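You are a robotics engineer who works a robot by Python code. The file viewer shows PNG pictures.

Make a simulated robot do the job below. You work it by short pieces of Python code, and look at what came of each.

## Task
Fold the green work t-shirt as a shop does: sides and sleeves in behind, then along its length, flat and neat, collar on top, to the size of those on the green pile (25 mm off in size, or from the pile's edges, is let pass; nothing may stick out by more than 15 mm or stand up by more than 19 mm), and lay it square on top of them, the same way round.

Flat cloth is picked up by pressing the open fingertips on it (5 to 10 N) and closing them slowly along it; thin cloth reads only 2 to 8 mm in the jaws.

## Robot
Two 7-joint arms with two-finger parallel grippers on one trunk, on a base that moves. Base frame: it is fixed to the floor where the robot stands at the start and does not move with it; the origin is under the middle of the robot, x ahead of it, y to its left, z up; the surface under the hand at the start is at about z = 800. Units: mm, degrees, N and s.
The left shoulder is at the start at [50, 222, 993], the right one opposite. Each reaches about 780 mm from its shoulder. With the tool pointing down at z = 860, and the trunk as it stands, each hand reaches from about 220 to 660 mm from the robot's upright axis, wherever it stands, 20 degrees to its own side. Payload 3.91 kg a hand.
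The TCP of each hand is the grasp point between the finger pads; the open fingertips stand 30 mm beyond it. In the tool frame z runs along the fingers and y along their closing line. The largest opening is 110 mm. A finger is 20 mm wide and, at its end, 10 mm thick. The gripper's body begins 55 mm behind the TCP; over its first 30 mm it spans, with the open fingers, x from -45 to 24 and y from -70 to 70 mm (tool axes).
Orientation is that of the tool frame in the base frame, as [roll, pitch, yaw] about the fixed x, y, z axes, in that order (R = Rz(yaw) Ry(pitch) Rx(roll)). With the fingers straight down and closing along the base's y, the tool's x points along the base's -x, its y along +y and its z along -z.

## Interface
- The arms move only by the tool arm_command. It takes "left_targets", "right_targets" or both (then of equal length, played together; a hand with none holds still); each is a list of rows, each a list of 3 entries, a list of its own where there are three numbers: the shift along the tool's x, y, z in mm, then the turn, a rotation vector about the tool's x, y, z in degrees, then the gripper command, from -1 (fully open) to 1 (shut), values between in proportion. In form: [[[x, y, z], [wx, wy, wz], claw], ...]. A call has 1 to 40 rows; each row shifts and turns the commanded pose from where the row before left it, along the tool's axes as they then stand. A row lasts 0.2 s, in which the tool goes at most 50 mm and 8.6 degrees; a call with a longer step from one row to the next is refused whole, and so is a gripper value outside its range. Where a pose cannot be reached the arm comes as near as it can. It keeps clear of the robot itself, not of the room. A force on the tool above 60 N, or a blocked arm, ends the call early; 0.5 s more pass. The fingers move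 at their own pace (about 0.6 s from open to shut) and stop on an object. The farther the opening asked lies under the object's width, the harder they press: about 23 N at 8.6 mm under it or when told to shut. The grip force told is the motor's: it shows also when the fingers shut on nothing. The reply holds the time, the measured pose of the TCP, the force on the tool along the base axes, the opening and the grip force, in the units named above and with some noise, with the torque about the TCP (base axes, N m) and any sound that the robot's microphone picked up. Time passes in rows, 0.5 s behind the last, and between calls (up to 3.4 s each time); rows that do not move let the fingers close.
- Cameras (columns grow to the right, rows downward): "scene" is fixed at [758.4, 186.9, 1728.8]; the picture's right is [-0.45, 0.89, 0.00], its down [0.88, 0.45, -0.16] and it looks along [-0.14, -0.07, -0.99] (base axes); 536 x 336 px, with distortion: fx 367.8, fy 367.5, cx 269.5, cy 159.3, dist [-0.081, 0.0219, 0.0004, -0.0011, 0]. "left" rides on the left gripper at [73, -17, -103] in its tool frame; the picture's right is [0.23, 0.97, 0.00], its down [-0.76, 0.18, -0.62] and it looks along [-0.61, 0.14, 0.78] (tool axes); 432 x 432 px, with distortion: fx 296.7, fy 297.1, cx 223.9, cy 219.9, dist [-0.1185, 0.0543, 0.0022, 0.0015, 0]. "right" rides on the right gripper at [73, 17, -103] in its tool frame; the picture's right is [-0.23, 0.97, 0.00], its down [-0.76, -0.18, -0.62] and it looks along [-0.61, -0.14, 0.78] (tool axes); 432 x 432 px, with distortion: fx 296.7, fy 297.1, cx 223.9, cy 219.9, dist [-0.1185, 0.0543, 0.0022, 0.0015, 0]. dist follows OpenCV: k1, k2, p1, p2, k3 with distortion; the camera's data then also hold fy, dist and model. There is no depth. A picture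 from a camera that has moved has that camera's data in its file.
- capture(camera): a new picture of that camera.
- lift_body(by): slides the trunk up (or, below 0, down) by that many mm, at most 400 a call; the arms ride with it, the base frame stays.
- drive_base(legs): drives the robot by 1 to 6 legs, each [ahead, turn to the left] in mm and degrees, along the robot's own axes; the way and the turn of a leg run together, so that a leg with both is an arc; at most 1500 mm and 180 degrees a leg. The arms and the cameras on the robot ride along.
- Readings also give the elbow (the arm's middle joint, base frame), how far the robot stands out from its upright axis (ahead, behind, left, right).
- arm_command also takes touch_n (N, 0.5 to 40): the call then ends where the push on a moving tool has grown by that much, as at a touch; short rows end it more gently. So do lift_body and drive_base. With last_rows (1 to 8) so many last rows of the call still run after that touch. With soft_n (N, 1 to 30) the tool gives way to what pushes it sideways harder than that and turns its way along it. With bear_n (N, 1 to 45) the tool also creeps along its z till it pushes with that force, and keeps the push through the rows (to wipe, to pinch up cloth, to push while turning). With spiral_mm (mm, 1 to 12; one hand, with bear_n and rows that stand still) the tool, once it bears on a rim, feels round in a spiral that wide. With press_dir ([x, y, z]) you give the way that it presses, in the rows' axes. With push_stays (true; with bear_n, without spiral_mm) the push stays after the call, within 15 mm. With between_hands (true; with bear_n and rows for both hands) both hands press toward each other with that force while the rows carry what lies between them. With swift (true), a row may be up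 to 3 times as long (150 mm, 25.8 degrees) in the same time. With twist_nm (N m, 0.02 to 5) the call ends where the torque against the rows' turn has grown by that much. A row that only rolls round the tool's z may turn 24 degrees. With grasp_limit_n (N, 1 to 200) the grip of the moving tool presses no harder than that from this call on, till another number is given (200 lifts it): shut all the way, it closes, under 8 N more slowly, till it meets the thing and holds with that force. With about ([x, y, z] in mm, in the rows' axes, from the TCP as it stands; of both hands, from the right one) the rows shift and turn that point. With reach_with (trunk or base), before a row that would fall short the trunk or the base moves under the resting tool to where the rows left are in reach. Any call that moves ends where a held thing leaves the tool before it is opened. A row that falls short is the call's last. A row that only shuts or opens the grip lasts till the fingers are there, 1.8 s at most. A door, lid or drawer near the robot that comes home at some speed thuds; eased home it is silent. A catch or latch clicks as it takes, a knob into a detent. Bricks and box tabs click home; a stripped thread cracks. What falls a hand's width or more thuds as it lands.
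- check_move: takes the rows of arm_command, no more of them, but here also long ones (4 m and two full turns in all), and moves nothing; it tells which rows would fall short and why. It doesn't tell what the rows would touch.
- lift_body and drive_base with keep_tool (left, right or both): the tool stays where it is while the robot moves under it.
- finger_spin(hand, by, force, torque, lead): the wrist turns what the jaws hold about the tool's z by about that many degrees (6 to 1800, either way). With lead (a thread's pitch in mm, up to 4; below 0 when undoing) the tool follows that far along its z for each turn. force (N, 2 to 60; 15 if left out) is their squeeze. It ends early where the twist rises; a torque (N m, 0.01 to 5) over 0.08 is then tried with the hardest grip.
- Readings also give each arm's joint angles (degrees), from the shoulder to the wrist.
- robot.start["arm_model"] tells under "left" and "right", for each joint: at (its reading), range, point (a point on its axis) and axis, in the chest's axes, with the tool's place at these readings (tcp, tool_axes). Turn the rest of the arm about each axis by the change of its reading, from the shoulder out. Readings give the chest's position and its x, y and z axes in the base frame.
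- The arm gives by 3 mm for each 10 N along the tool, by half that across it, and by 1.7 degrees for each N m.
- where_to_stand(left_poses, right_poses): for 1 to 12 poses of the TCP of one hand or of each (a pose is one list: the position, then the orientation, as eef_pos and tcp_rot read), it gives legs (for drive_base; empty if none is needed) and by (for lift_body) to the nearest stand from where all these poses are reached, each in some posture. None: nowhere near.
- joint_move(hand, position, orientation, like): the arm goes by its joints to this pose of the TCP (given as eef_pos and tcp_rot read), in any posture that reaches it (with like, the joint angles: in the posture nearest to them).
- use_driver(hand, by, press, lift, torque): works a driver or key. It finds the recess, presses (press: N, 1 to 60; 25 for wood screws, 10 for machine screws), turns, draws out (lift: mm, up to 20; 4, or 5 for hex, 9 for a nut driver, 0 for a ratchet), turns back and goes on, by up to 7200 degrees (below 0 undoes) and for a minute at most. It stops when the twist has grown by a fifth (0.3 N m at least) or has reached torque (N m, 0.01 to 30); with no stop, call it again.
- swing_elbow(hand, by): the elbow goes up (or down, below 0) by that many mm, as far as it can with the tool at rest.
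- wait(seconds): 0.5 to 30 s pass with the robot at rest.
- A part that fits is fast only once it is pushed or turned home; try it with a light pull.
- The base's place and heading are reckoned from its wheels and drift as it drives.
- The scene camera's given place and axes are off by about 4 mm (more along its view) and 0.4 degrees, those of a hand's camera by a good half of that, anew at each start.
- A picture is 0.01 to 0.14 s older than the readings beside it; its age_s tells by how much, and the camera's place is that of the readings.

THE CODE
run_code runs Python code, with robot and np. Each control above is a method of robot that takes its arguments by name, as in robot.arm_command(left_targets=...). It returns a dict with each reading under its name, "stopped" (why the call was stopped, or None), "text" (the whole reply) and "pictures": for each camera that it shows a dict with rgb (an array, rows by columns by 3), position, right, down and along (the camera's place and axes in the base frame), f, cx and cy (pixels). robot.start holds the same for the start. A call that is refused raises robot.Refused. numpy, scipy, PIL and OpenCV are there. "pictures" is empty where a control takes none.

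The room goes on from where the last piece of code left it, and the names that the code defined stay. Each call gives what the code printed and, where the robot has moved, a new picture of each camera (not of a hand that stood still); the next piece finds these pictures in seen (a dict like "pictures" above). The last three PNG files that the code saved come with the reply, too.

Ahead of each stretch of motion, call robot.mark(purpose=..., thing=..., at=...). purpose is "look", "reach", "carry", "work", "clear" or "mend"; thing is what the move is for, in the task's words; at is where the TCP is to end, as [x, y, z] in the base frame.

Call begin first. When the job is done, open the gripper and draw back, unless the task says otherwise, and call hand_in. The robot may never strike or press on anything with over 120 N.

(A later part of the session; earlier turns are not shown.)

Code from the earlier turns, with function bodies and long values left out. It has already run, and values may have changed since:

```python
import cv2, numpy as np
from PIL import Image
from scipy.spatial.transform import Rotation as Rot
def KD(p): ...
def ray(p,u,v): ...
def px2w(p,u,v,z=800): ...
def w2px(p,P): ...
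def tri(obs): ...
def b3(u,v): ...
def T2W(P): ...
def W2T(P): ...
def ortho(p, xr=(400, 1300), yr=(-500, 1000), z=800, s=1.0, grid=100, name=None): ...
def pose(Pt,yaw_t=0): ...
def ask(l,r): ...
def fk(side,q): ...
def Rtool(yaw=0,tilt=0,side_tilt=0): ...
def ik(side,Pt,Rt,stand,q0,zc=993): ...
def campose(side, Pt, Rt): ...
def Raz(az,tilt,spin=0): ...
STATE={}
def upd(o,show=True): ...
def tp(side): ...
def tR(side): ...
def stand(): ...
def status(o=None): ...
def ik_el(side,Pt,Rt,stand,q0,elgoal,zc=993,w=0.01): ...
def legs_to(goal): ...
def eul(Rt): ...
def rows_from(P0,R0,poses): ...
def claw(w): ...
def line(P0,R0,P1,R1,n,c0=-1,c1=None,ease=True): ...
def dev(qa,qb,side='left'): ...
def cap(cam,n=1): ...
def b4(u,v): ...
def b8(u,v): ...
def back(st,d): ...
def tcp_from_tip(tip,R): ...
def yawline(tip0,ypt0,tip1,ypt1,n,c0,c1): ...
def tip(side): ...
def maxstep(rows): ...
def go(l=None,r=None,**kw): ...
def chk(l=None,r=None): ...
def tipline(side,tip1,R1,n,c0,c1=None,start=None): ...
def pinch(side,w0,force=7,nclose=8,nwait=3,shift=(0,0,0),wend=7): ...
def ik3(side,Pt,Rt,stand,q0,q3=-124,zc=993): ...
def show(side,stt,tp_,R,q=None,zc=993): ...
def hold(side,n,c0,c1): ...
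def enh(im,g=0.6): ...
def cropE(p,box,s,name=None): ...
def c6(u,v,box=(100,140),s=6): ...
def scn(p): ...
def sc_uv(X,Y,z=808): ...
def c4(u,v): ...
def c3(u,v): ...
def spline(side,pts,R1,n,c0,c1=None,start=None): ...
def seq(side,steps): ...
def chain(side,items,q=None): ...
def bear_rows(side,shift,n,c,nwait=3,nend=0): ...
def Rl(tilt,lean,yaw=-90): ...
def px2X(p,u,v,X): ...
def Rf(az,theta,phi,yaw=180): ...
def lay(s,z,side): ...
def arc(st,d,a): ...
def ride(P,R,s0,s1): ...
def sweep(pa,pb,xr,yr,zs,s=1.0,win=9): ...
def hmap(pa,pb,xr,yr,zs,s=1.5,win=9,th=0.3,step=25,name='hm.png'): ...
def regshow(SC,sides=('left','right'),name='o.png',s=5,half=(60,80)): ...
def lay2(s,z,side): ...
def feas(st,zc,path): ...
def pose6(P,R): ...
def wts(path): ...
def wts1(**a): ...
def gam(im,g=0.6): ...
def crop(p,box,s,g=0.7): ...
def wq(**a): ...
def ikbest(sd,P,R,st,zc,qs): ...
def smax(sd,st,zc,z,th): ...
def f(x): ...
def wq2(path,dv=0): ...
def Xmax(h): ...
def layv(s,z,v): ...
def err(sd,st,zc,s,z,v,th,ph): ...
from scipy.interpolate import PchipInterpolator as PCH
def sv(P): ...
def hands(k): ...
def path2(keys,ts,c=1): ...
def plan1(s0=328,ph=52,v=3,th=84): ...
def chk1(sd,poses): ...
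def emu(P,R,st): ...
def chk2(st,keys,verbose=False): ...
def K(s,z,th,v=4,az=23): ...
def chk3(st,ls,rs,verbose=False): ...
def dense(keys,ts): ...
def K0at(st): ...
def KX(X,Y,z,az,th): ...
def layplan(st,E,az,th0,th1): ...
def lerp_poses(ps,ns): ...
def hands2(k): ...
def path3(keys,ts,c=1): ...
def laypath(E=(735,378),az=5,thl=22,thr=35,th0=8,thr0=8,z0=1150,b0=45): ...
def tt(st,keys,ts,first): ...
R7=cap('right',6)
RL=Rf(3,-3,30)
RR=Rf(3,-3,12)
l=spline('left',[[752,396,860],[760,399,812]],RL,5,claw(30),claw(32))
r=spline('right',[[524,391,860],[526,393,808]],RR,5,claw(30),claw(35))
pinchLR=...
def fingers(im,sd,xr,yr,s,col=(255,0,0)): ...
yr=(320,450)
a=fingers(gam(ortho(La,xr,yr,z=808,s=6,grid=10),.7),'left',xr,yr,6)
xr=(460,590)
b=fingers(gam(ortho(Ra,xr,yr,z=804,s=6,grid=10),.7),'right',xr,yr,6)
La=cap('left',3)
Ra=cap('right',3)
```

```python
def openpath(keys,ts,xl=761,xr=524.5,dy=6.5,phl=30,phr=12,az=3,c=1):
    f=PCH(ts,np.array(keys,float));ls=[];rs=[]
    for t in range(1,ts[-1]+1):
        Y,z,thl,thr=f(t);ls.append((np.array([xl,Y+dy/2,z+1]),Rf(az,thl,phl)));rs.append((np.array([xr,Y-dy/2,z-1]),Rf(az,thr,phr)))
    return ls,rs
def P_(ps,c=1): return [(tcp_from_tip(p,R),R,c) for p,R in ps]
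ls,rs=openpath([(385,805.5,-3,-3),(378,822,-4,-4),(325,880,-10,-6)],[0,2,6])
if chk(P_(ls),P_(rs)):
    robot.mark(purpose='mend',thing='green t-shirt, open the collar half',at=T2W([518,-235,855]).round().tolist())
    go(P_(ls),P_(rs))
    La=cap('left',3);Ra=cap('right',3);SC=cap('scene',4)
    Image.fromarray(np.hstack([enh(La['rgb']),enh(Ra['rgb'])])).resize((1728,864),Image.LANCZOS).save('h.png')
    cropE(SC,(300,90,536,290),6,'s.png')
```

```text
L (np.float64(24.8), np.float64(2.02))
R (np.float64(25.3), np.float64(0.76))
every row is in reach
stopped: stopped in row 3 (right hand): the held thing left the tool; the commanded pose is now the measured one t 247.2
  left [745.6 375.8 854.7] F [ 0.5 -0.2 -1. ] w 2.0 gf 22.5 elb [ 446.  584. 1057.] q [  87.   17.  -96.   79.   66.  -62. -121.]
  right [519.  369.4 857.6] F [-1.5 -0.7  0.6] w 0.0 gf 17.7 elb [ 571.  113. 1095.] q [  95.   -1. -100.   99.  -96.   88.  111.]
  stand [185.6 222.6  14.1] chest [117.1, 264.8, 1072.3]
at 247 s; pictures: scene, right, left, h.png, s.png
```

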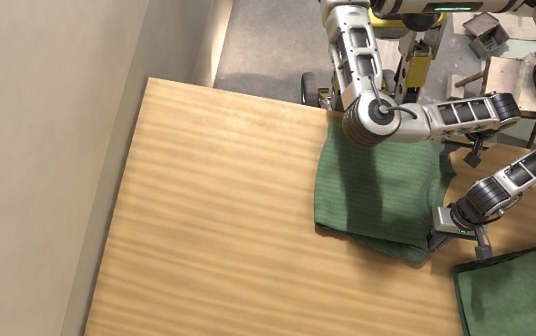

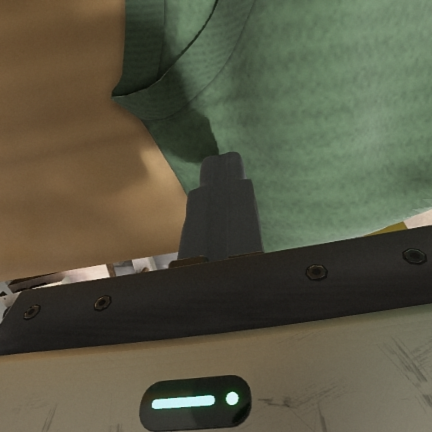

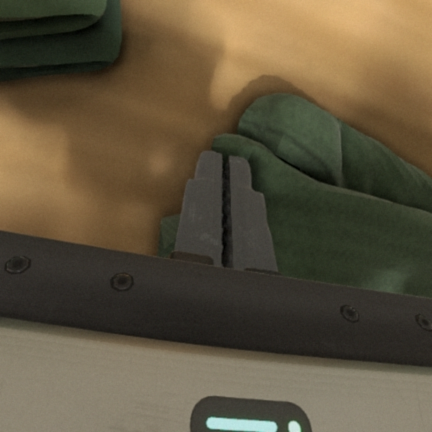

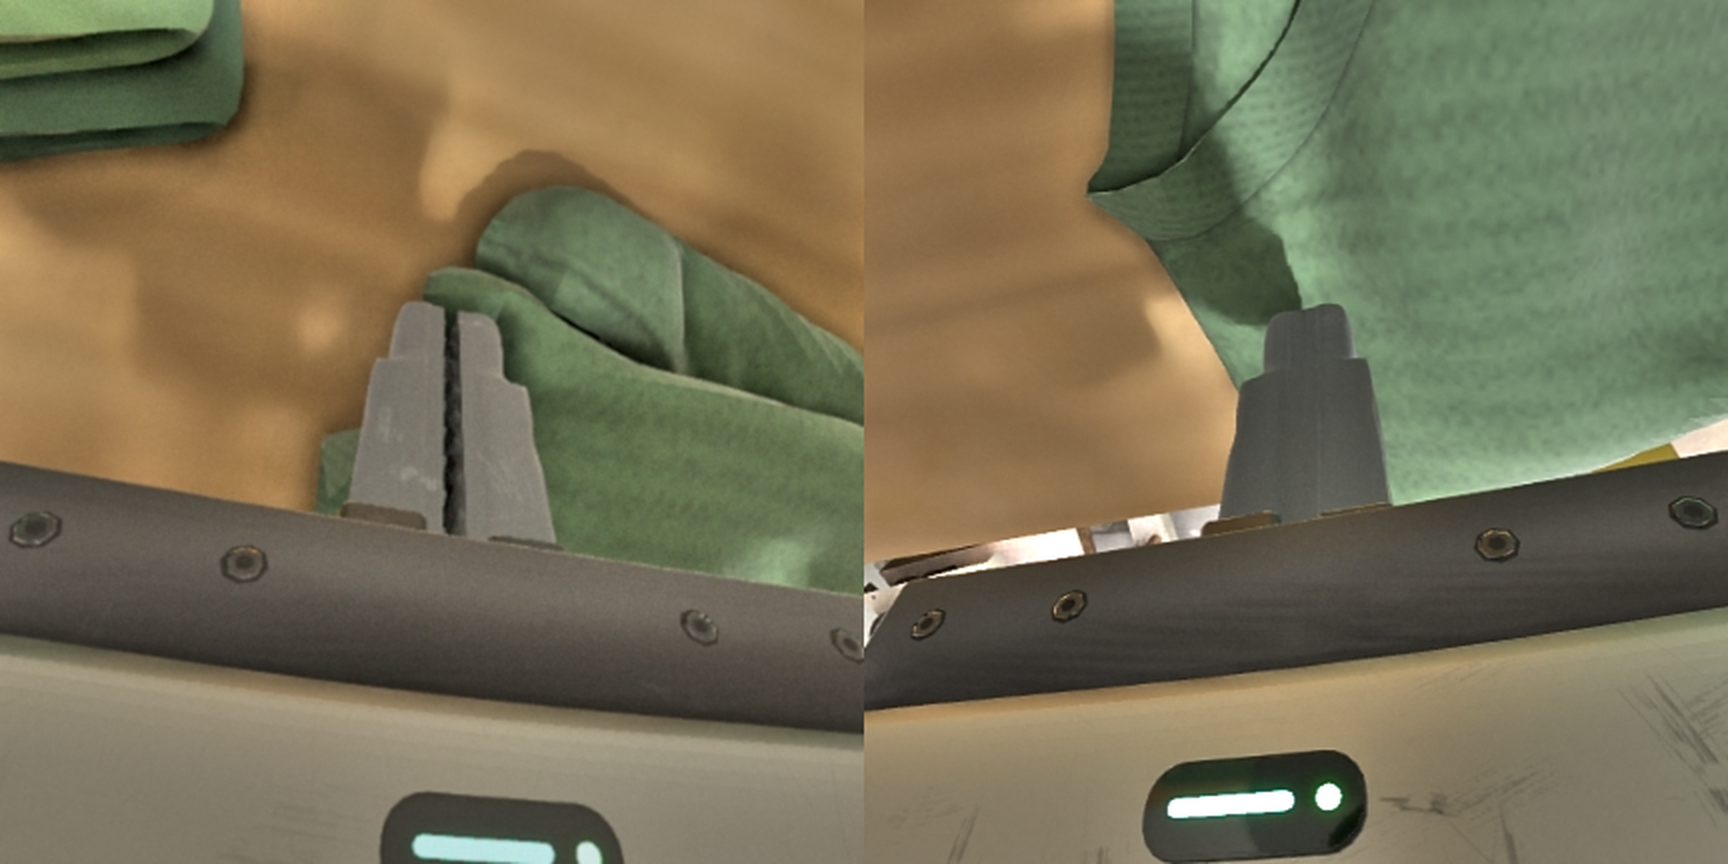

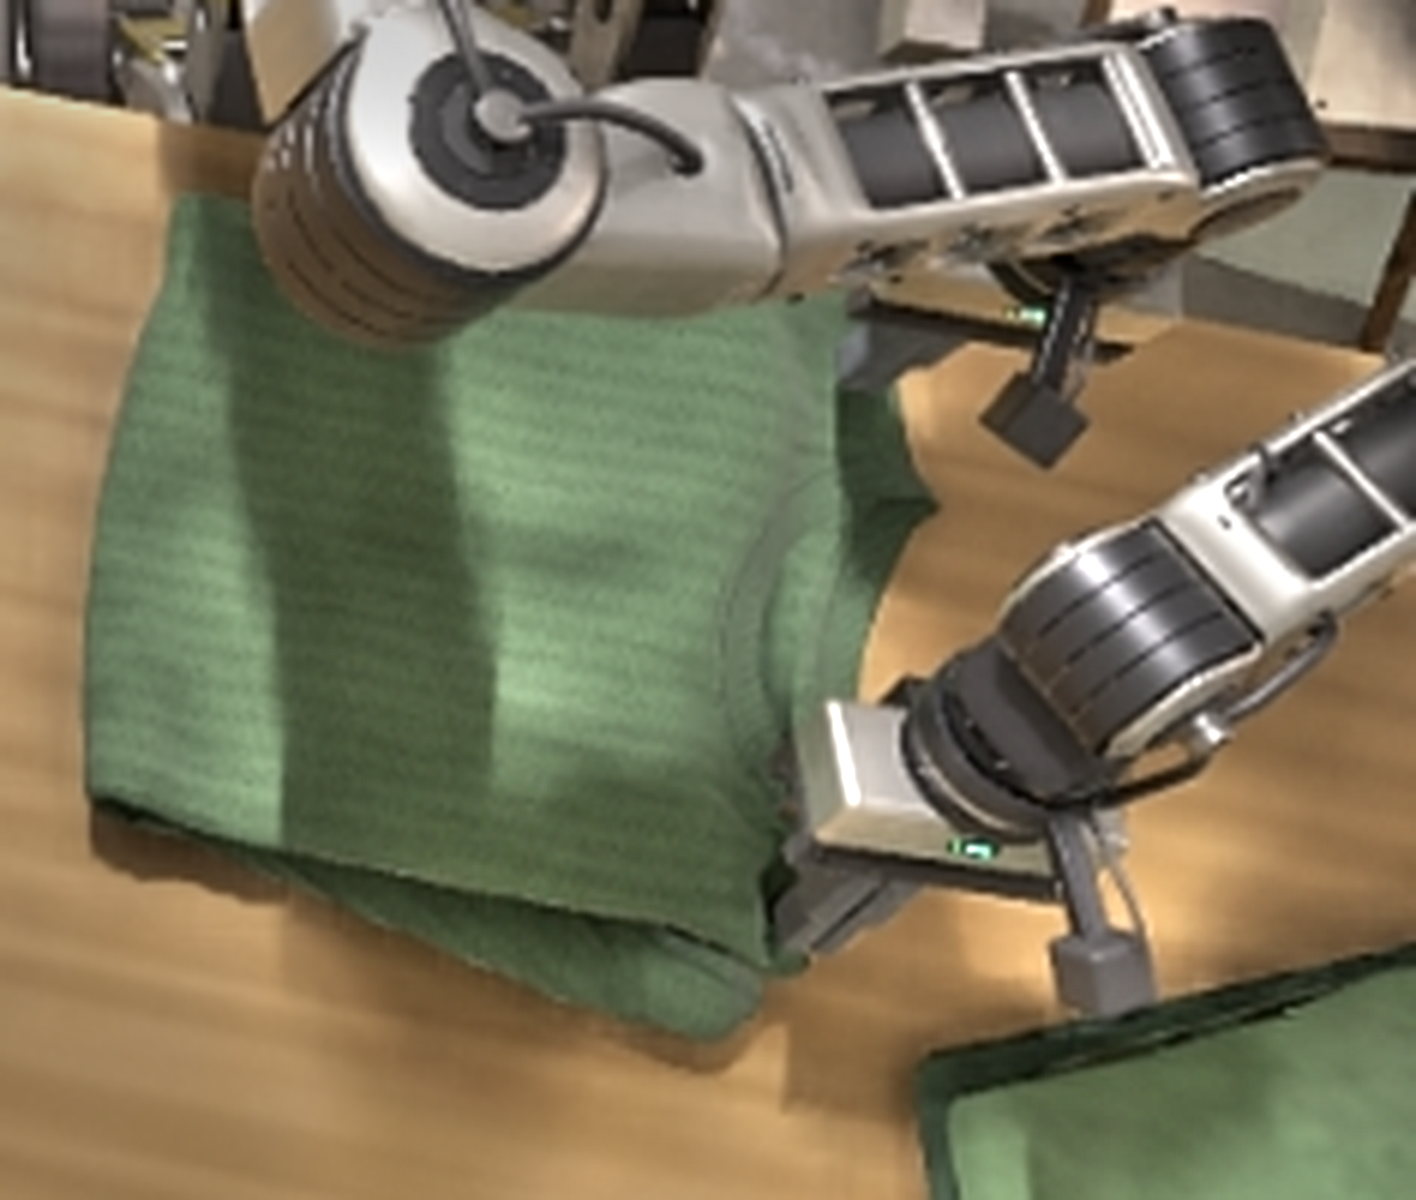

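```python
Ra=cap('right',8)
xr=(460,620);yr=(310,450)
b=fingers(gam(ortho(Ra,xr,yr,z=805,s=6,grid=10),.7),'right',xr,yr,6)
a=gam(ortho(R7,xr,yr,z=805,s=6,grid=10),.7)
Image.fromarray(np.hstack([a,b])).save('h.png');print(tip('right'),tip('left'))
```

```text
[525.17029512 367.38272009 828.31794155] [760.55459364 374.41718531 828.70096012]
at 247 s; pictures: h.png
```

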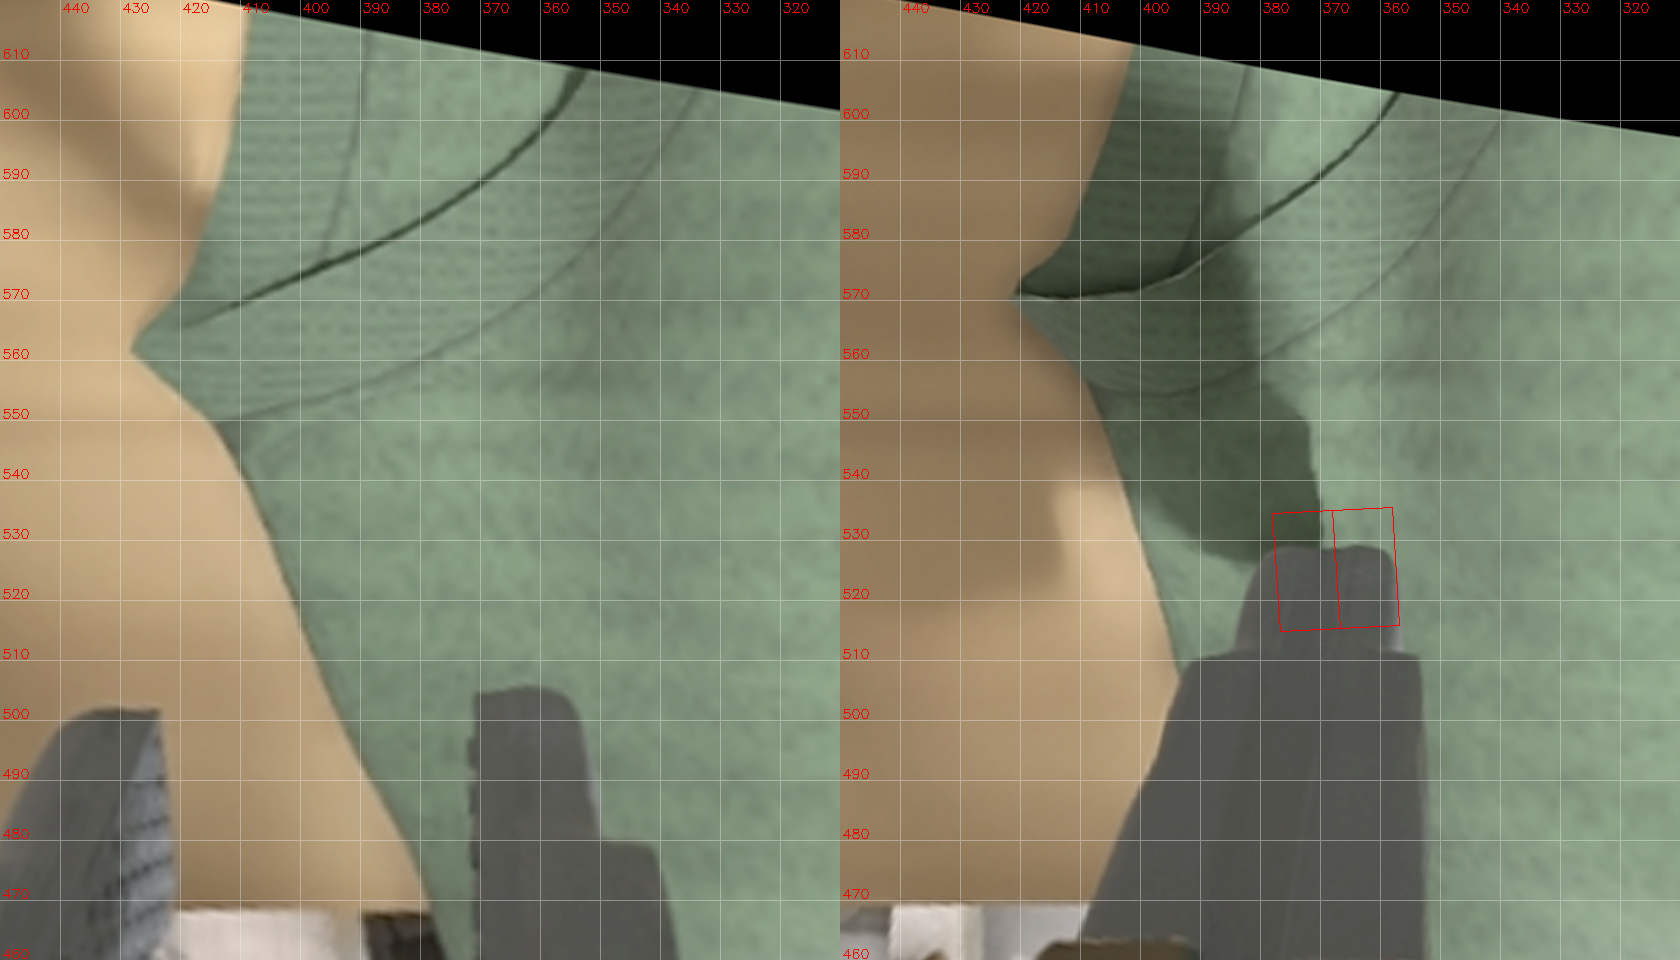

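```python
RR=Rf(10,0,6)
r=seq('right',[([529,374,828],Rf(6,-2,9),2,38),([531,376.5,807.5],RR,3,38)])
if chk(None,r):
    robot.mark(purpose='mend',thing='green t-shirt, near shoulder, pinch again',at=T2W([528,376,833]).round().tolist())
    go(None,r)
    d=(tR('right').T@np.array([0,0,-1.])).round(4).tolist()
    o=upd(robot.arm_command(right_targets=[[[0,0,0],[0,0,0],claw(38)]]*5,bear_n=7,press_dir=d,push_stays=True));print(tip('right').round(1),W2T(STATE['right_moment']).round(2))
    Ra=cap('right',6);xr=(460,620);yr=(310,450)
    Image.fromarray(fingers(gam(ortho(Ra,xr,yr,z=803,s=6,grid=10),.7),'right',xr,yr,6)).save('h.png')
```

```text
R (np.float64(6.9), np.float64(2.38))
every row is in reach
stopped: None t 248.4
  left [745.7 375.8 854.8] F [ 0.7 -0.4 -1.1] w 2.0 gf 23.2 elb [ 446.  585. 1057.] q [  87.   17.  -96.   79.   66.  -62. -120.]
  right [527.9 375.8 837.5] F [-1.2  0.5  4. ] w 37.8 gf 0.3 elb [ 577.   97. 1074.] q [  91.    3. -100.   97.  -96.   82.   99.]
  stand [185.6 222.6  14.1] chest [117.3, 264.7, 1072.4]
stopped: None t 249.6
  left [745.5 375.6 854.8] F [ 0.8 -0.2 -1. ] w 2.0 gf 22.5 elb [ 446.  585. 1057.] q [  87.   17.  -96.   79.   66.  -62. -120.]
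  right [527.6 375.6 836.4] F [0.3 0.9 6.7] w 38.2 gf 0.5 elb [ 577.   97. 1074.] q [  91.    3. -100.   97.  -96.   82.   99.]
  stand [185.6 222.6  14.1] chest [117.0, 264.7, 1072.4]
[530.9 376.  806.6] [-0.25  0.1  -0.03]
at 250 s; pictures: scene, right, h.png
```

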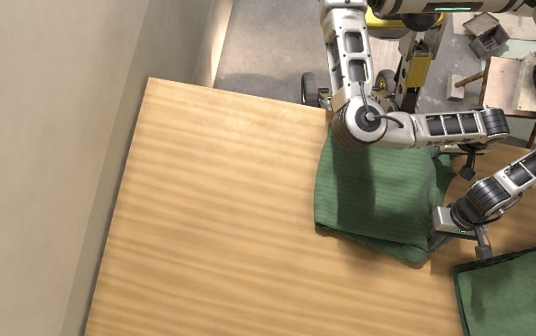

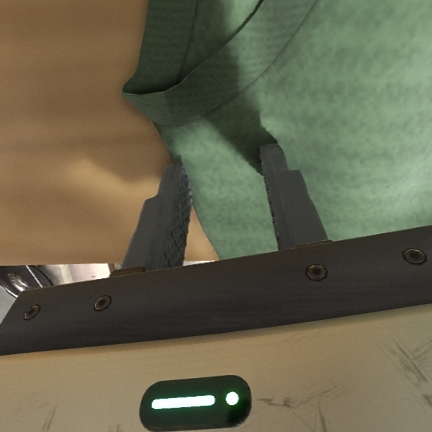

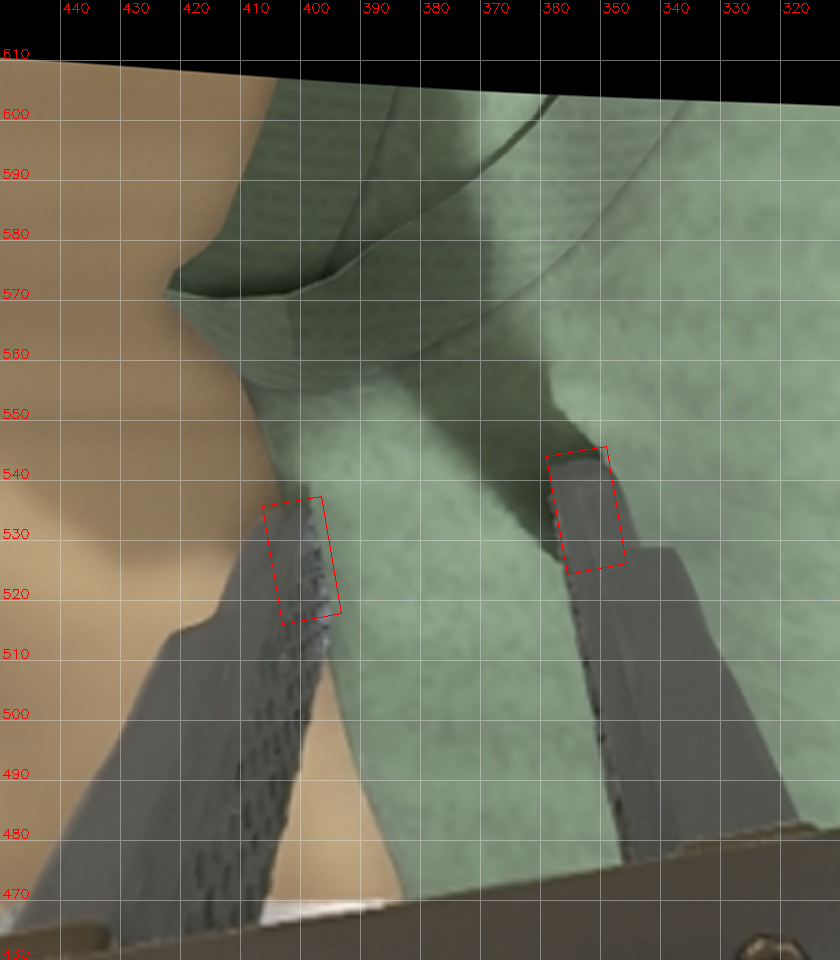

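```python
def anchored_pinch(sd,steps,anchor_sign,force=7):
    """steps: (w,dtheta about closing-normal axis); anchor finger's inner tip edge stays put"""
    R0=tR(sd);t0=tip(sd);w0=STATE[sd+'_width']
    y=R0[:,1]*np.sign(R0[:,1]@np.array(anchor_sign,float))   # from centre toward the anchor finger
    ax=np.cross(y,[0,0,1.]);ax/=np.linalg.norm(ax)           # +angle raises the anchor side
    Pa=t0+y*w0/2;ps=[]
    for w,a in steps:
        M=Rot.from_rotvec(ax*np.radians(a)).as_matrix();R=M@R0
        ps.append((tcp_from_tip(Pa-M@y*max(w,4)/2,R),R,claw(w) if w>0 else 1))
    return ps
st_=[(35,0),(35,3),(35,6.2),(35,6.2),(35,6.2),(31,7),(27,8),(22,9.5),(17,11),(12,11),(7,11),(0,11),(0,11),(0,11)]
ps=anchored_pinch('right',st_,[0,-1,0]);print([(p+30*R[:,2]).round(1) for p,R,c in ps[::3]],ps[-1][1][:,2].round(2))
d=(tR('right').T@np.array([0,0,-1.])).round(4).tolist()
o=go(None,ps,bear_n=7,press_dir=d);print(tip('right').round(1))
Ra=cap('right',3);Image.fromarray(enh(Ra['rgb'])).resize((1000,1000),Image.LANCZOS).save('h.png')
```

```text
[array([531.1, 374.4, 806.6]), array([531.2, 374.3, 804.7]), array([531.9, 370.4, 804.7]), array([533.1, 363. , 805.5]), array([533.8, 359.1, 806.3])] [ 0.14 -0.17 -0.97]
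stopped: None t 252.7
  left [745.5 375.8 854.9] F [ 0.6 -0.3 -1.1] w 2.0 gf 22.9 elb [ 446.  585. 1057.] q [  87.   17.  -96.   79.   66.  -62. -120.]
  right [530.1 364.8 833.7] F [-3.1  0.9  6. ] w 2.3 gf 20.5 elb [ 569.  121. 1079.] q [  92.   -2. -102.   91.  -93.   89.   97.]
  stand [185.6 222.6  14.1] chest [117.0, 264.8, 1072.4]
[534.2 359.9 804.4]
at 253 s; pictures: scene, right, h.png
```

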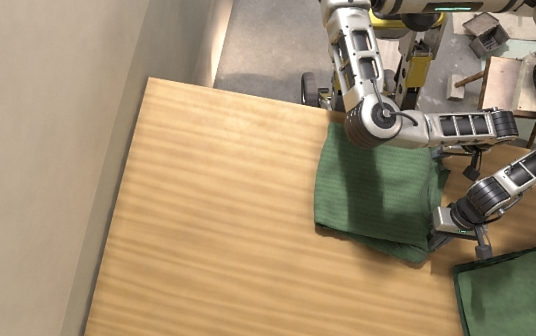

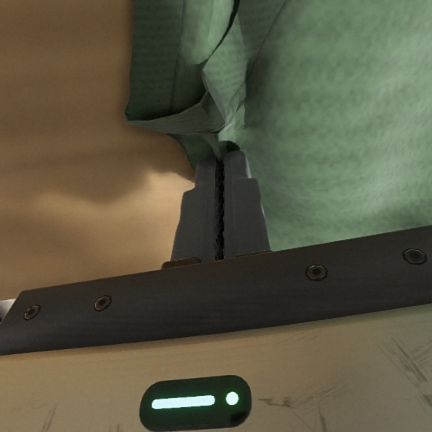

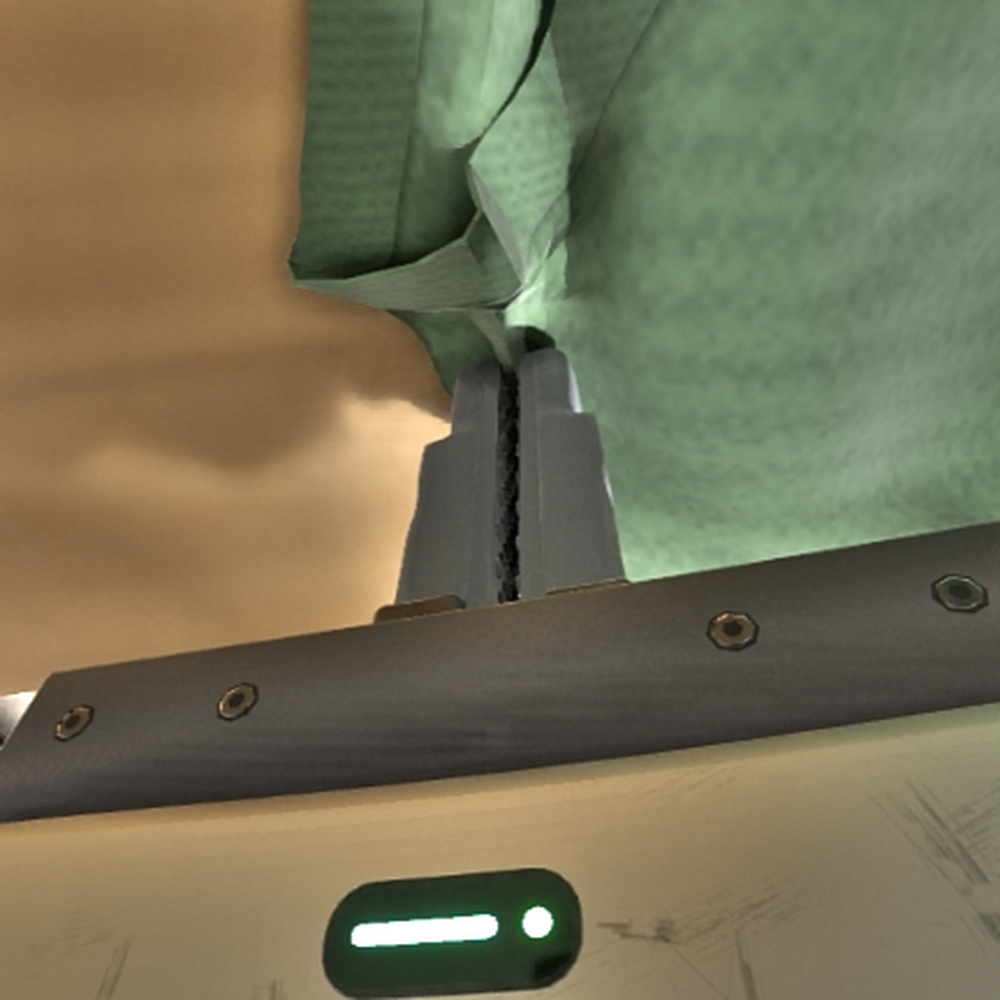

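```python
def opose(Y,z,thl,thr,sg=1,xl=760,xr=535,phl=30,phr=6,azl=3,azr=6):
    dz=22*np.clip((z-808)/60,0,1);dy=sg*(22-dz)+4
    return (np.array([xl,Y+dy,z+dz+2]),Rf(azl,thl,phl)),(np.array([xr,Y,z]),Rf(azr,thr,phr))
def opath(keys,ts,blend=0,**kw):
    f=PCH(ts,np.array(keys,float));ls=[];rs=[]
    for t in range(1,ts[-1]+1):
        k=f(t);a,b=opose(*k,sg=1 if k[0]>60 else -1,**kw);ls.append(a);rs.append(b)
    if blend:
        a0,b0=opose(*keys[0],sg=1 if keys[0][0]>60 else -1,**kw)
        for ps,p0,sd in((ls,a0,'left'),(rs,b0,'right')):
            dp=tip(sd)-p0[0];dr=Rot.from_matrix(tR(sd)@p0[1].T).as_rotvec()
            for i in range(blend):
                w=1-(i+1)/blend;ps[i]=(ps[i][0]+dp*w,Rot.from_rotvec(dr*w).as_matrix()@ps[i][1])
    return ls,rs
keys=[(360,805,-4,-11),(350,828,-6,-11),(225,945,-20,-12),(130,1020,-30,-15),(55,1060,-35,-15),(-30,1030,-35,-15),(-125,935,-30,-10),(-205,825,-25,0)];ts=[0,2,8,12,15,18,22,27]
ls,rs=opath(keys,ts,blend=4)
for i in range(0,27,2): print(i+1,rs[i][0].round(),end=' | ')
print();print(14,chk3(stand(),ls,rs))
for h in(0,-15,-30,-40,-50):
    print(h,chk3((185.6,222.6,h),ls[6:],rs[6:]),'(rows +6)')
```

```text
1 [534. 356. 815.] | 3 [535. 339. 843.] | 5 [535. 299. 883.] | 7 [535. 249. 925.] | 9 [535. 202. 965.] | 11 [ 535.  154. 1003.] | 13 [ 535.  106. 1037.] | 15 [ 535.   55. 1060.] | 17 [ 535.   -2. 1044.] | 19 [ 535.  -56. 1012.] | 21 [ 535. -104.  960.] | 23 [ 535. -144.  912.] | 25 [ 535. -178.  868.] | 27 [ 535. -205.  825.] | 
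14 {'l': ('15, 16, 17, 18, 19, 20, 21, 22, 23, 24, 25, 26, 27', "the arm would meet the robot's bod", '11.0'), 'r': ('20, 21, 22, 23, 24, 25, 26, 27', 'joint 1, 6 at its end (1 is at the', '20.0')}
0 {'l': ('13, 14, 15, 16, 17, 18, 19, 20, 21', 'joint 2 at its end (1 is at the sh', '23.0'), 'r': None} (rows +6)
-15 {'l': ('17, 18, 19, 20, 21', 'joint 2 at its end (1 is at the sh', '29.0'), 'r': None} (rows +6)
-30 {'l': ('20, 21', 'joint 2 at its end (1 is at the sh', '11.0'), 'r': ('1, 2', 'joint 2 at its end (1 is at the sh', '38.0')} (rows +6)
-40 {'l': None, 'r': ('1, 2, 3, 4', 'joint 2 at its end (1 is at the sh', '101.0')} (rows +6)
-50 {'l': None, 'r': ('1, 2, 3, 4, 5, 6, 7', 'the arm would meet the other arm', '197.0')} (rows +6)
at 254 s; pictures: scene
```

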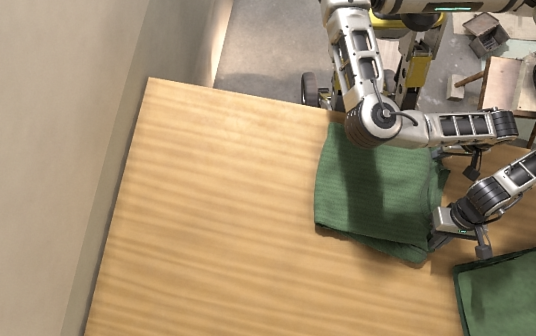

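```python
robot.mark(purpose='mend',thing='green t-shirt, open the collar half',at=T2W([531,-205,855]).round().tolist())
LS,RS=ls,rs
o=go(P_(LS[:13]),P_(RS[:13]));print(tip('left').round(),tip('right').round())
La=cap('left',3);Ra=cap('right',3);SC=cap('scene',6)
Image.fromarray(np.hstack([enh(La['rgb']),enh(Ra['rgb'])])).resize((1728,864),Image.LANCZOS).save('h.png')
cropE(SC,(280,60,500,290),6,'s.png')
```

```text
stopped: None t 257.2
  left [ 744.9  122.9 1083.1] F [ 0.3  1.2 -0.8] w 2.0 gf 23.4 elb [ 469.  419. 1141.] q [ 103.  -16.  -75.   51.   82.  -65. -113.]
  right [ 531.3  114.1 1065.6] F [-0.9  2.1  1.4] w 2.3 gf 20.6 elb [ 494. -126. 1234.] q [ 135.   44. -101.  123.  -59.  105.   83.]
  stand [185.6 222.6  14.1] chest [117.3, 265.0, 1072.8]
[ 761.  110. 1061.] [ 535.  107. 1037.]
at 258 s; pictures: scene, right, left, h.png, s.png
```

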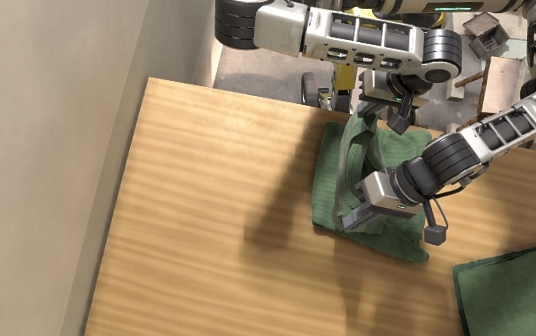

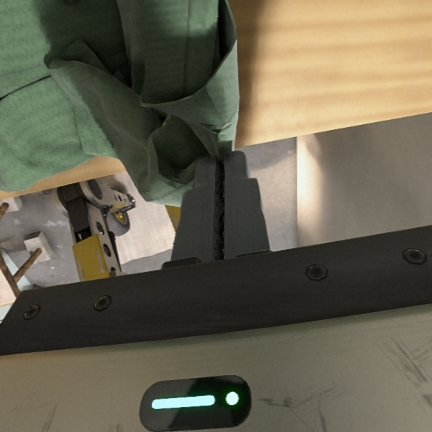

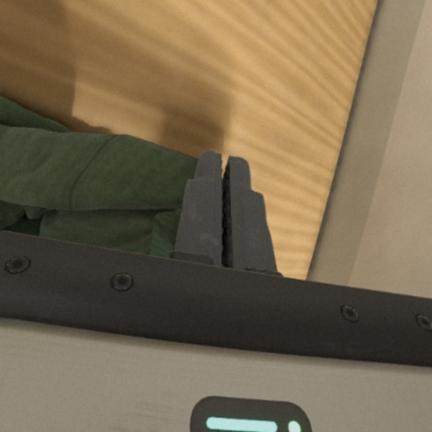

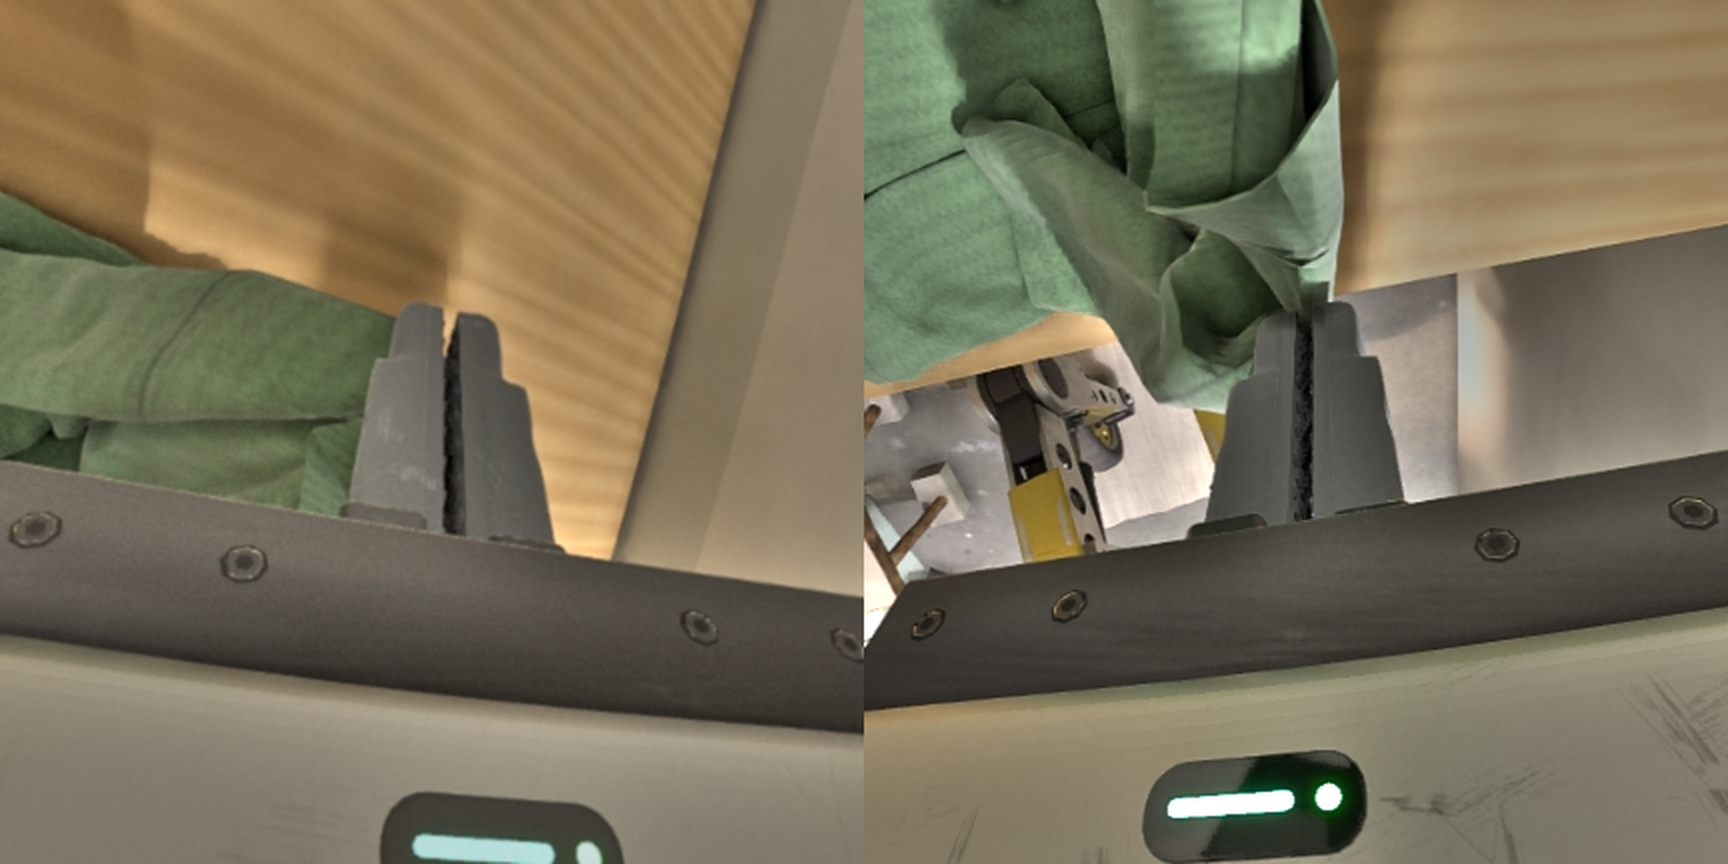

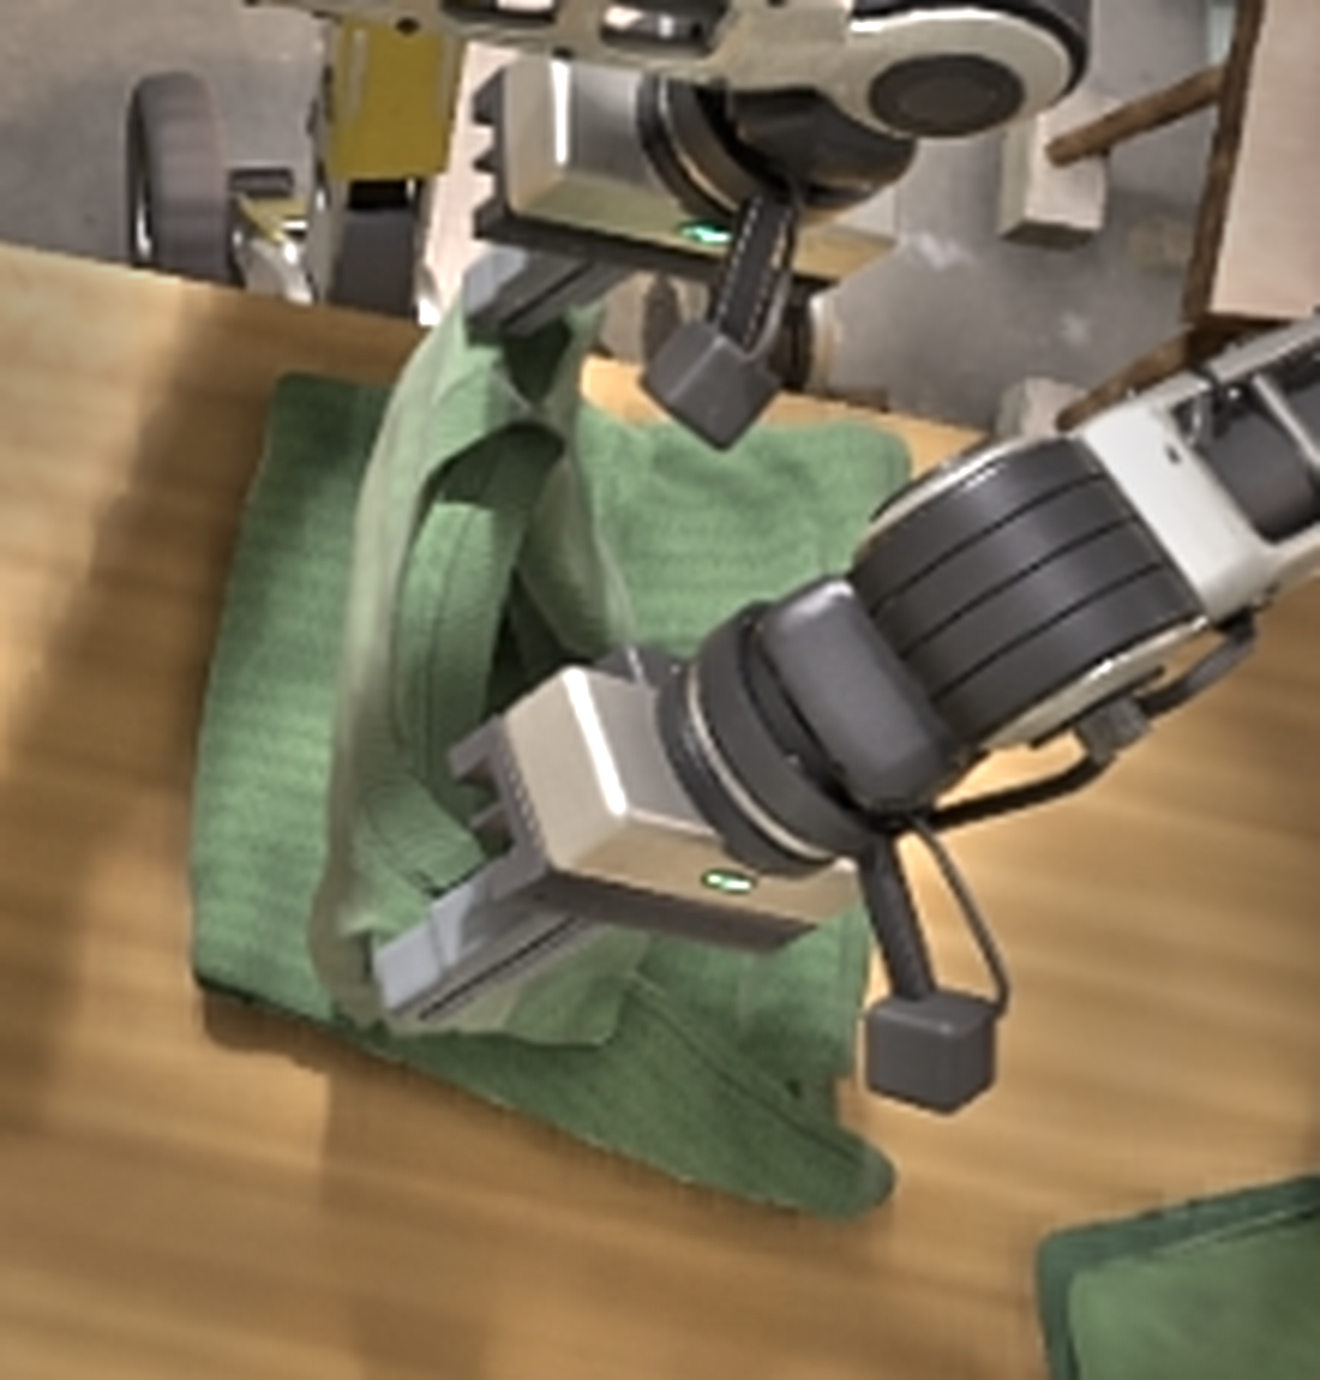

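```python
o=upd(robot.drive_base(legs=[[0,-54]],keep_tool='both'));print(tip('left').round(),tip('right').round())
ok=chk(P_(LS[13:]),P_(RS[13:]))
La=cap('left',3);Ra=cap('right',3);SC=cap('scene',6)
cropE(SC,(280,60,500,290),6,'s.png')
```

```text
stopped: None t 266.8
  left [ 740.2   99.9 1082.8] F [ 3.7 -1.5 -0.3] w 2.0 gf 22.9 elb [ 651.  453. 1110.] q [103.  65. -75. 114.  74. -84. -80.]
  right [ 526.6  100.  1065.6] F [1.3 1.2 0.9] w 2.3 gf 20.3 elb [ 308.  -63. 1238.] q [126. -14. -89.  78. -70.  96.  45.]
  stand [186.3 223.6 -42.2] chest [117.2, 264.8, 1072.3]
[ 755.   86. 1061.] [ 530.   92. 1037.]
L (np.float64(37.3), np.float64(3.15))
R (np.float64(36.0), np.float64(2.34))
every row is in reach
at 267 s; pictures: scene, right, left, s.png
```

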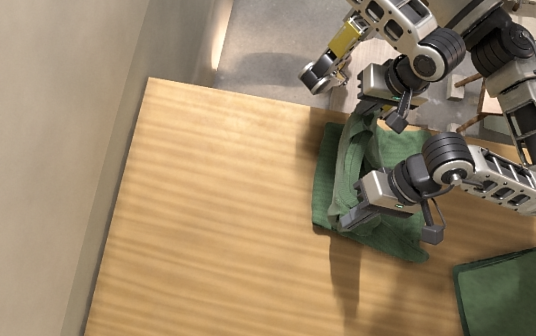

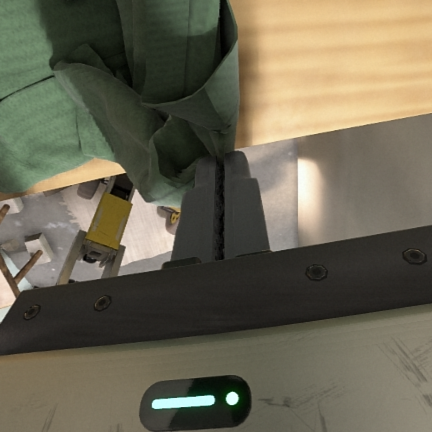

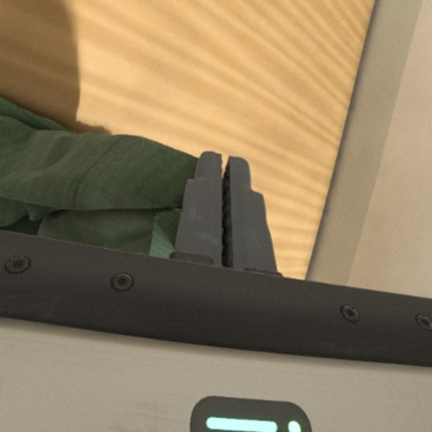

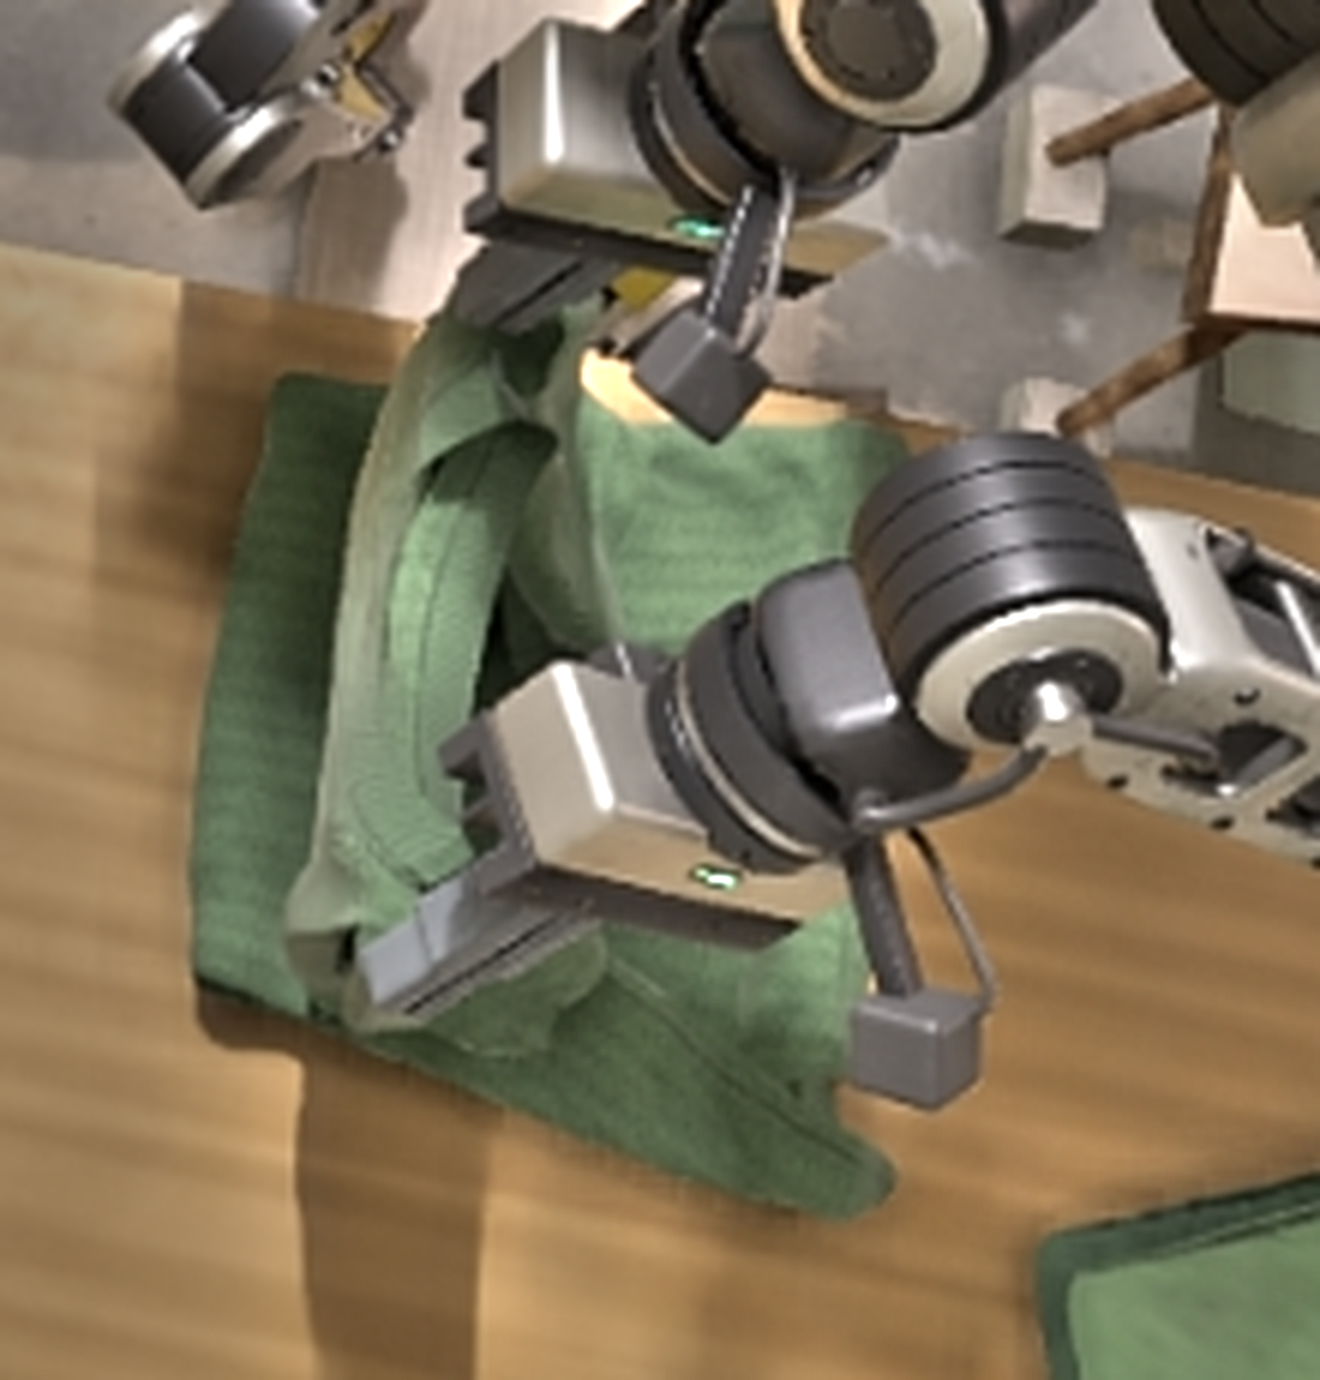

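```python
def corr(ps,a,c=(186,223)):
    return [ride(p,R,(c[0],c[1],0),(c[0],c[1],a)) for p,R in ps]
ls,rs=corr(LS[13:],-1.6),corr(RS[13:],-1.6)
if chk(P_(ls),P_(rs)):
    o=go(P_(ls),P_(rs));print(tip('left').round(),tip('right').round())
    La=cap('left',3);Ra=cap('right',3);SC=cap('scene',8)
    im=ortho(SC,(420,900),(-350,480),z=810,s=2,grid=50,name='o.png')
    Image.fromarray(np.hstack([enh(La['rgb']),enh(Ra['rgb'])])).resize((1728,864),Image.LANCZOS).save('h.png')
```

```text
L (np.float64(37.3), np.float64(2.09))
R (np.float64(36.0), np.float64(2.34))
every row is in reach
stopped: None t 270.4
  left [ 732.8 -221.8  857. ] F [ 2.7 -1.  -1.5] w 2.0 gf 23.3 elb [ 557.  121. 1033.] q [ 83.  -5. -88.  30.  54. -59. -84.]
  right [ 519.9 -214.9  854.4] F [-0.5  1.3 -0.3] w 2.3 gf 20.8 elb [ 216. -238. 1091.] q [  95.   23. -104.   75.  -82.   74.    4.]
  stand [186.3 223.7 -42.2] chest [117.2, 265.0, 1069.3]
[ 748. -232.  833.] [ 523. -215.  825.]
at 271 s; pictures: scene, right, left, o.png, h.png
```

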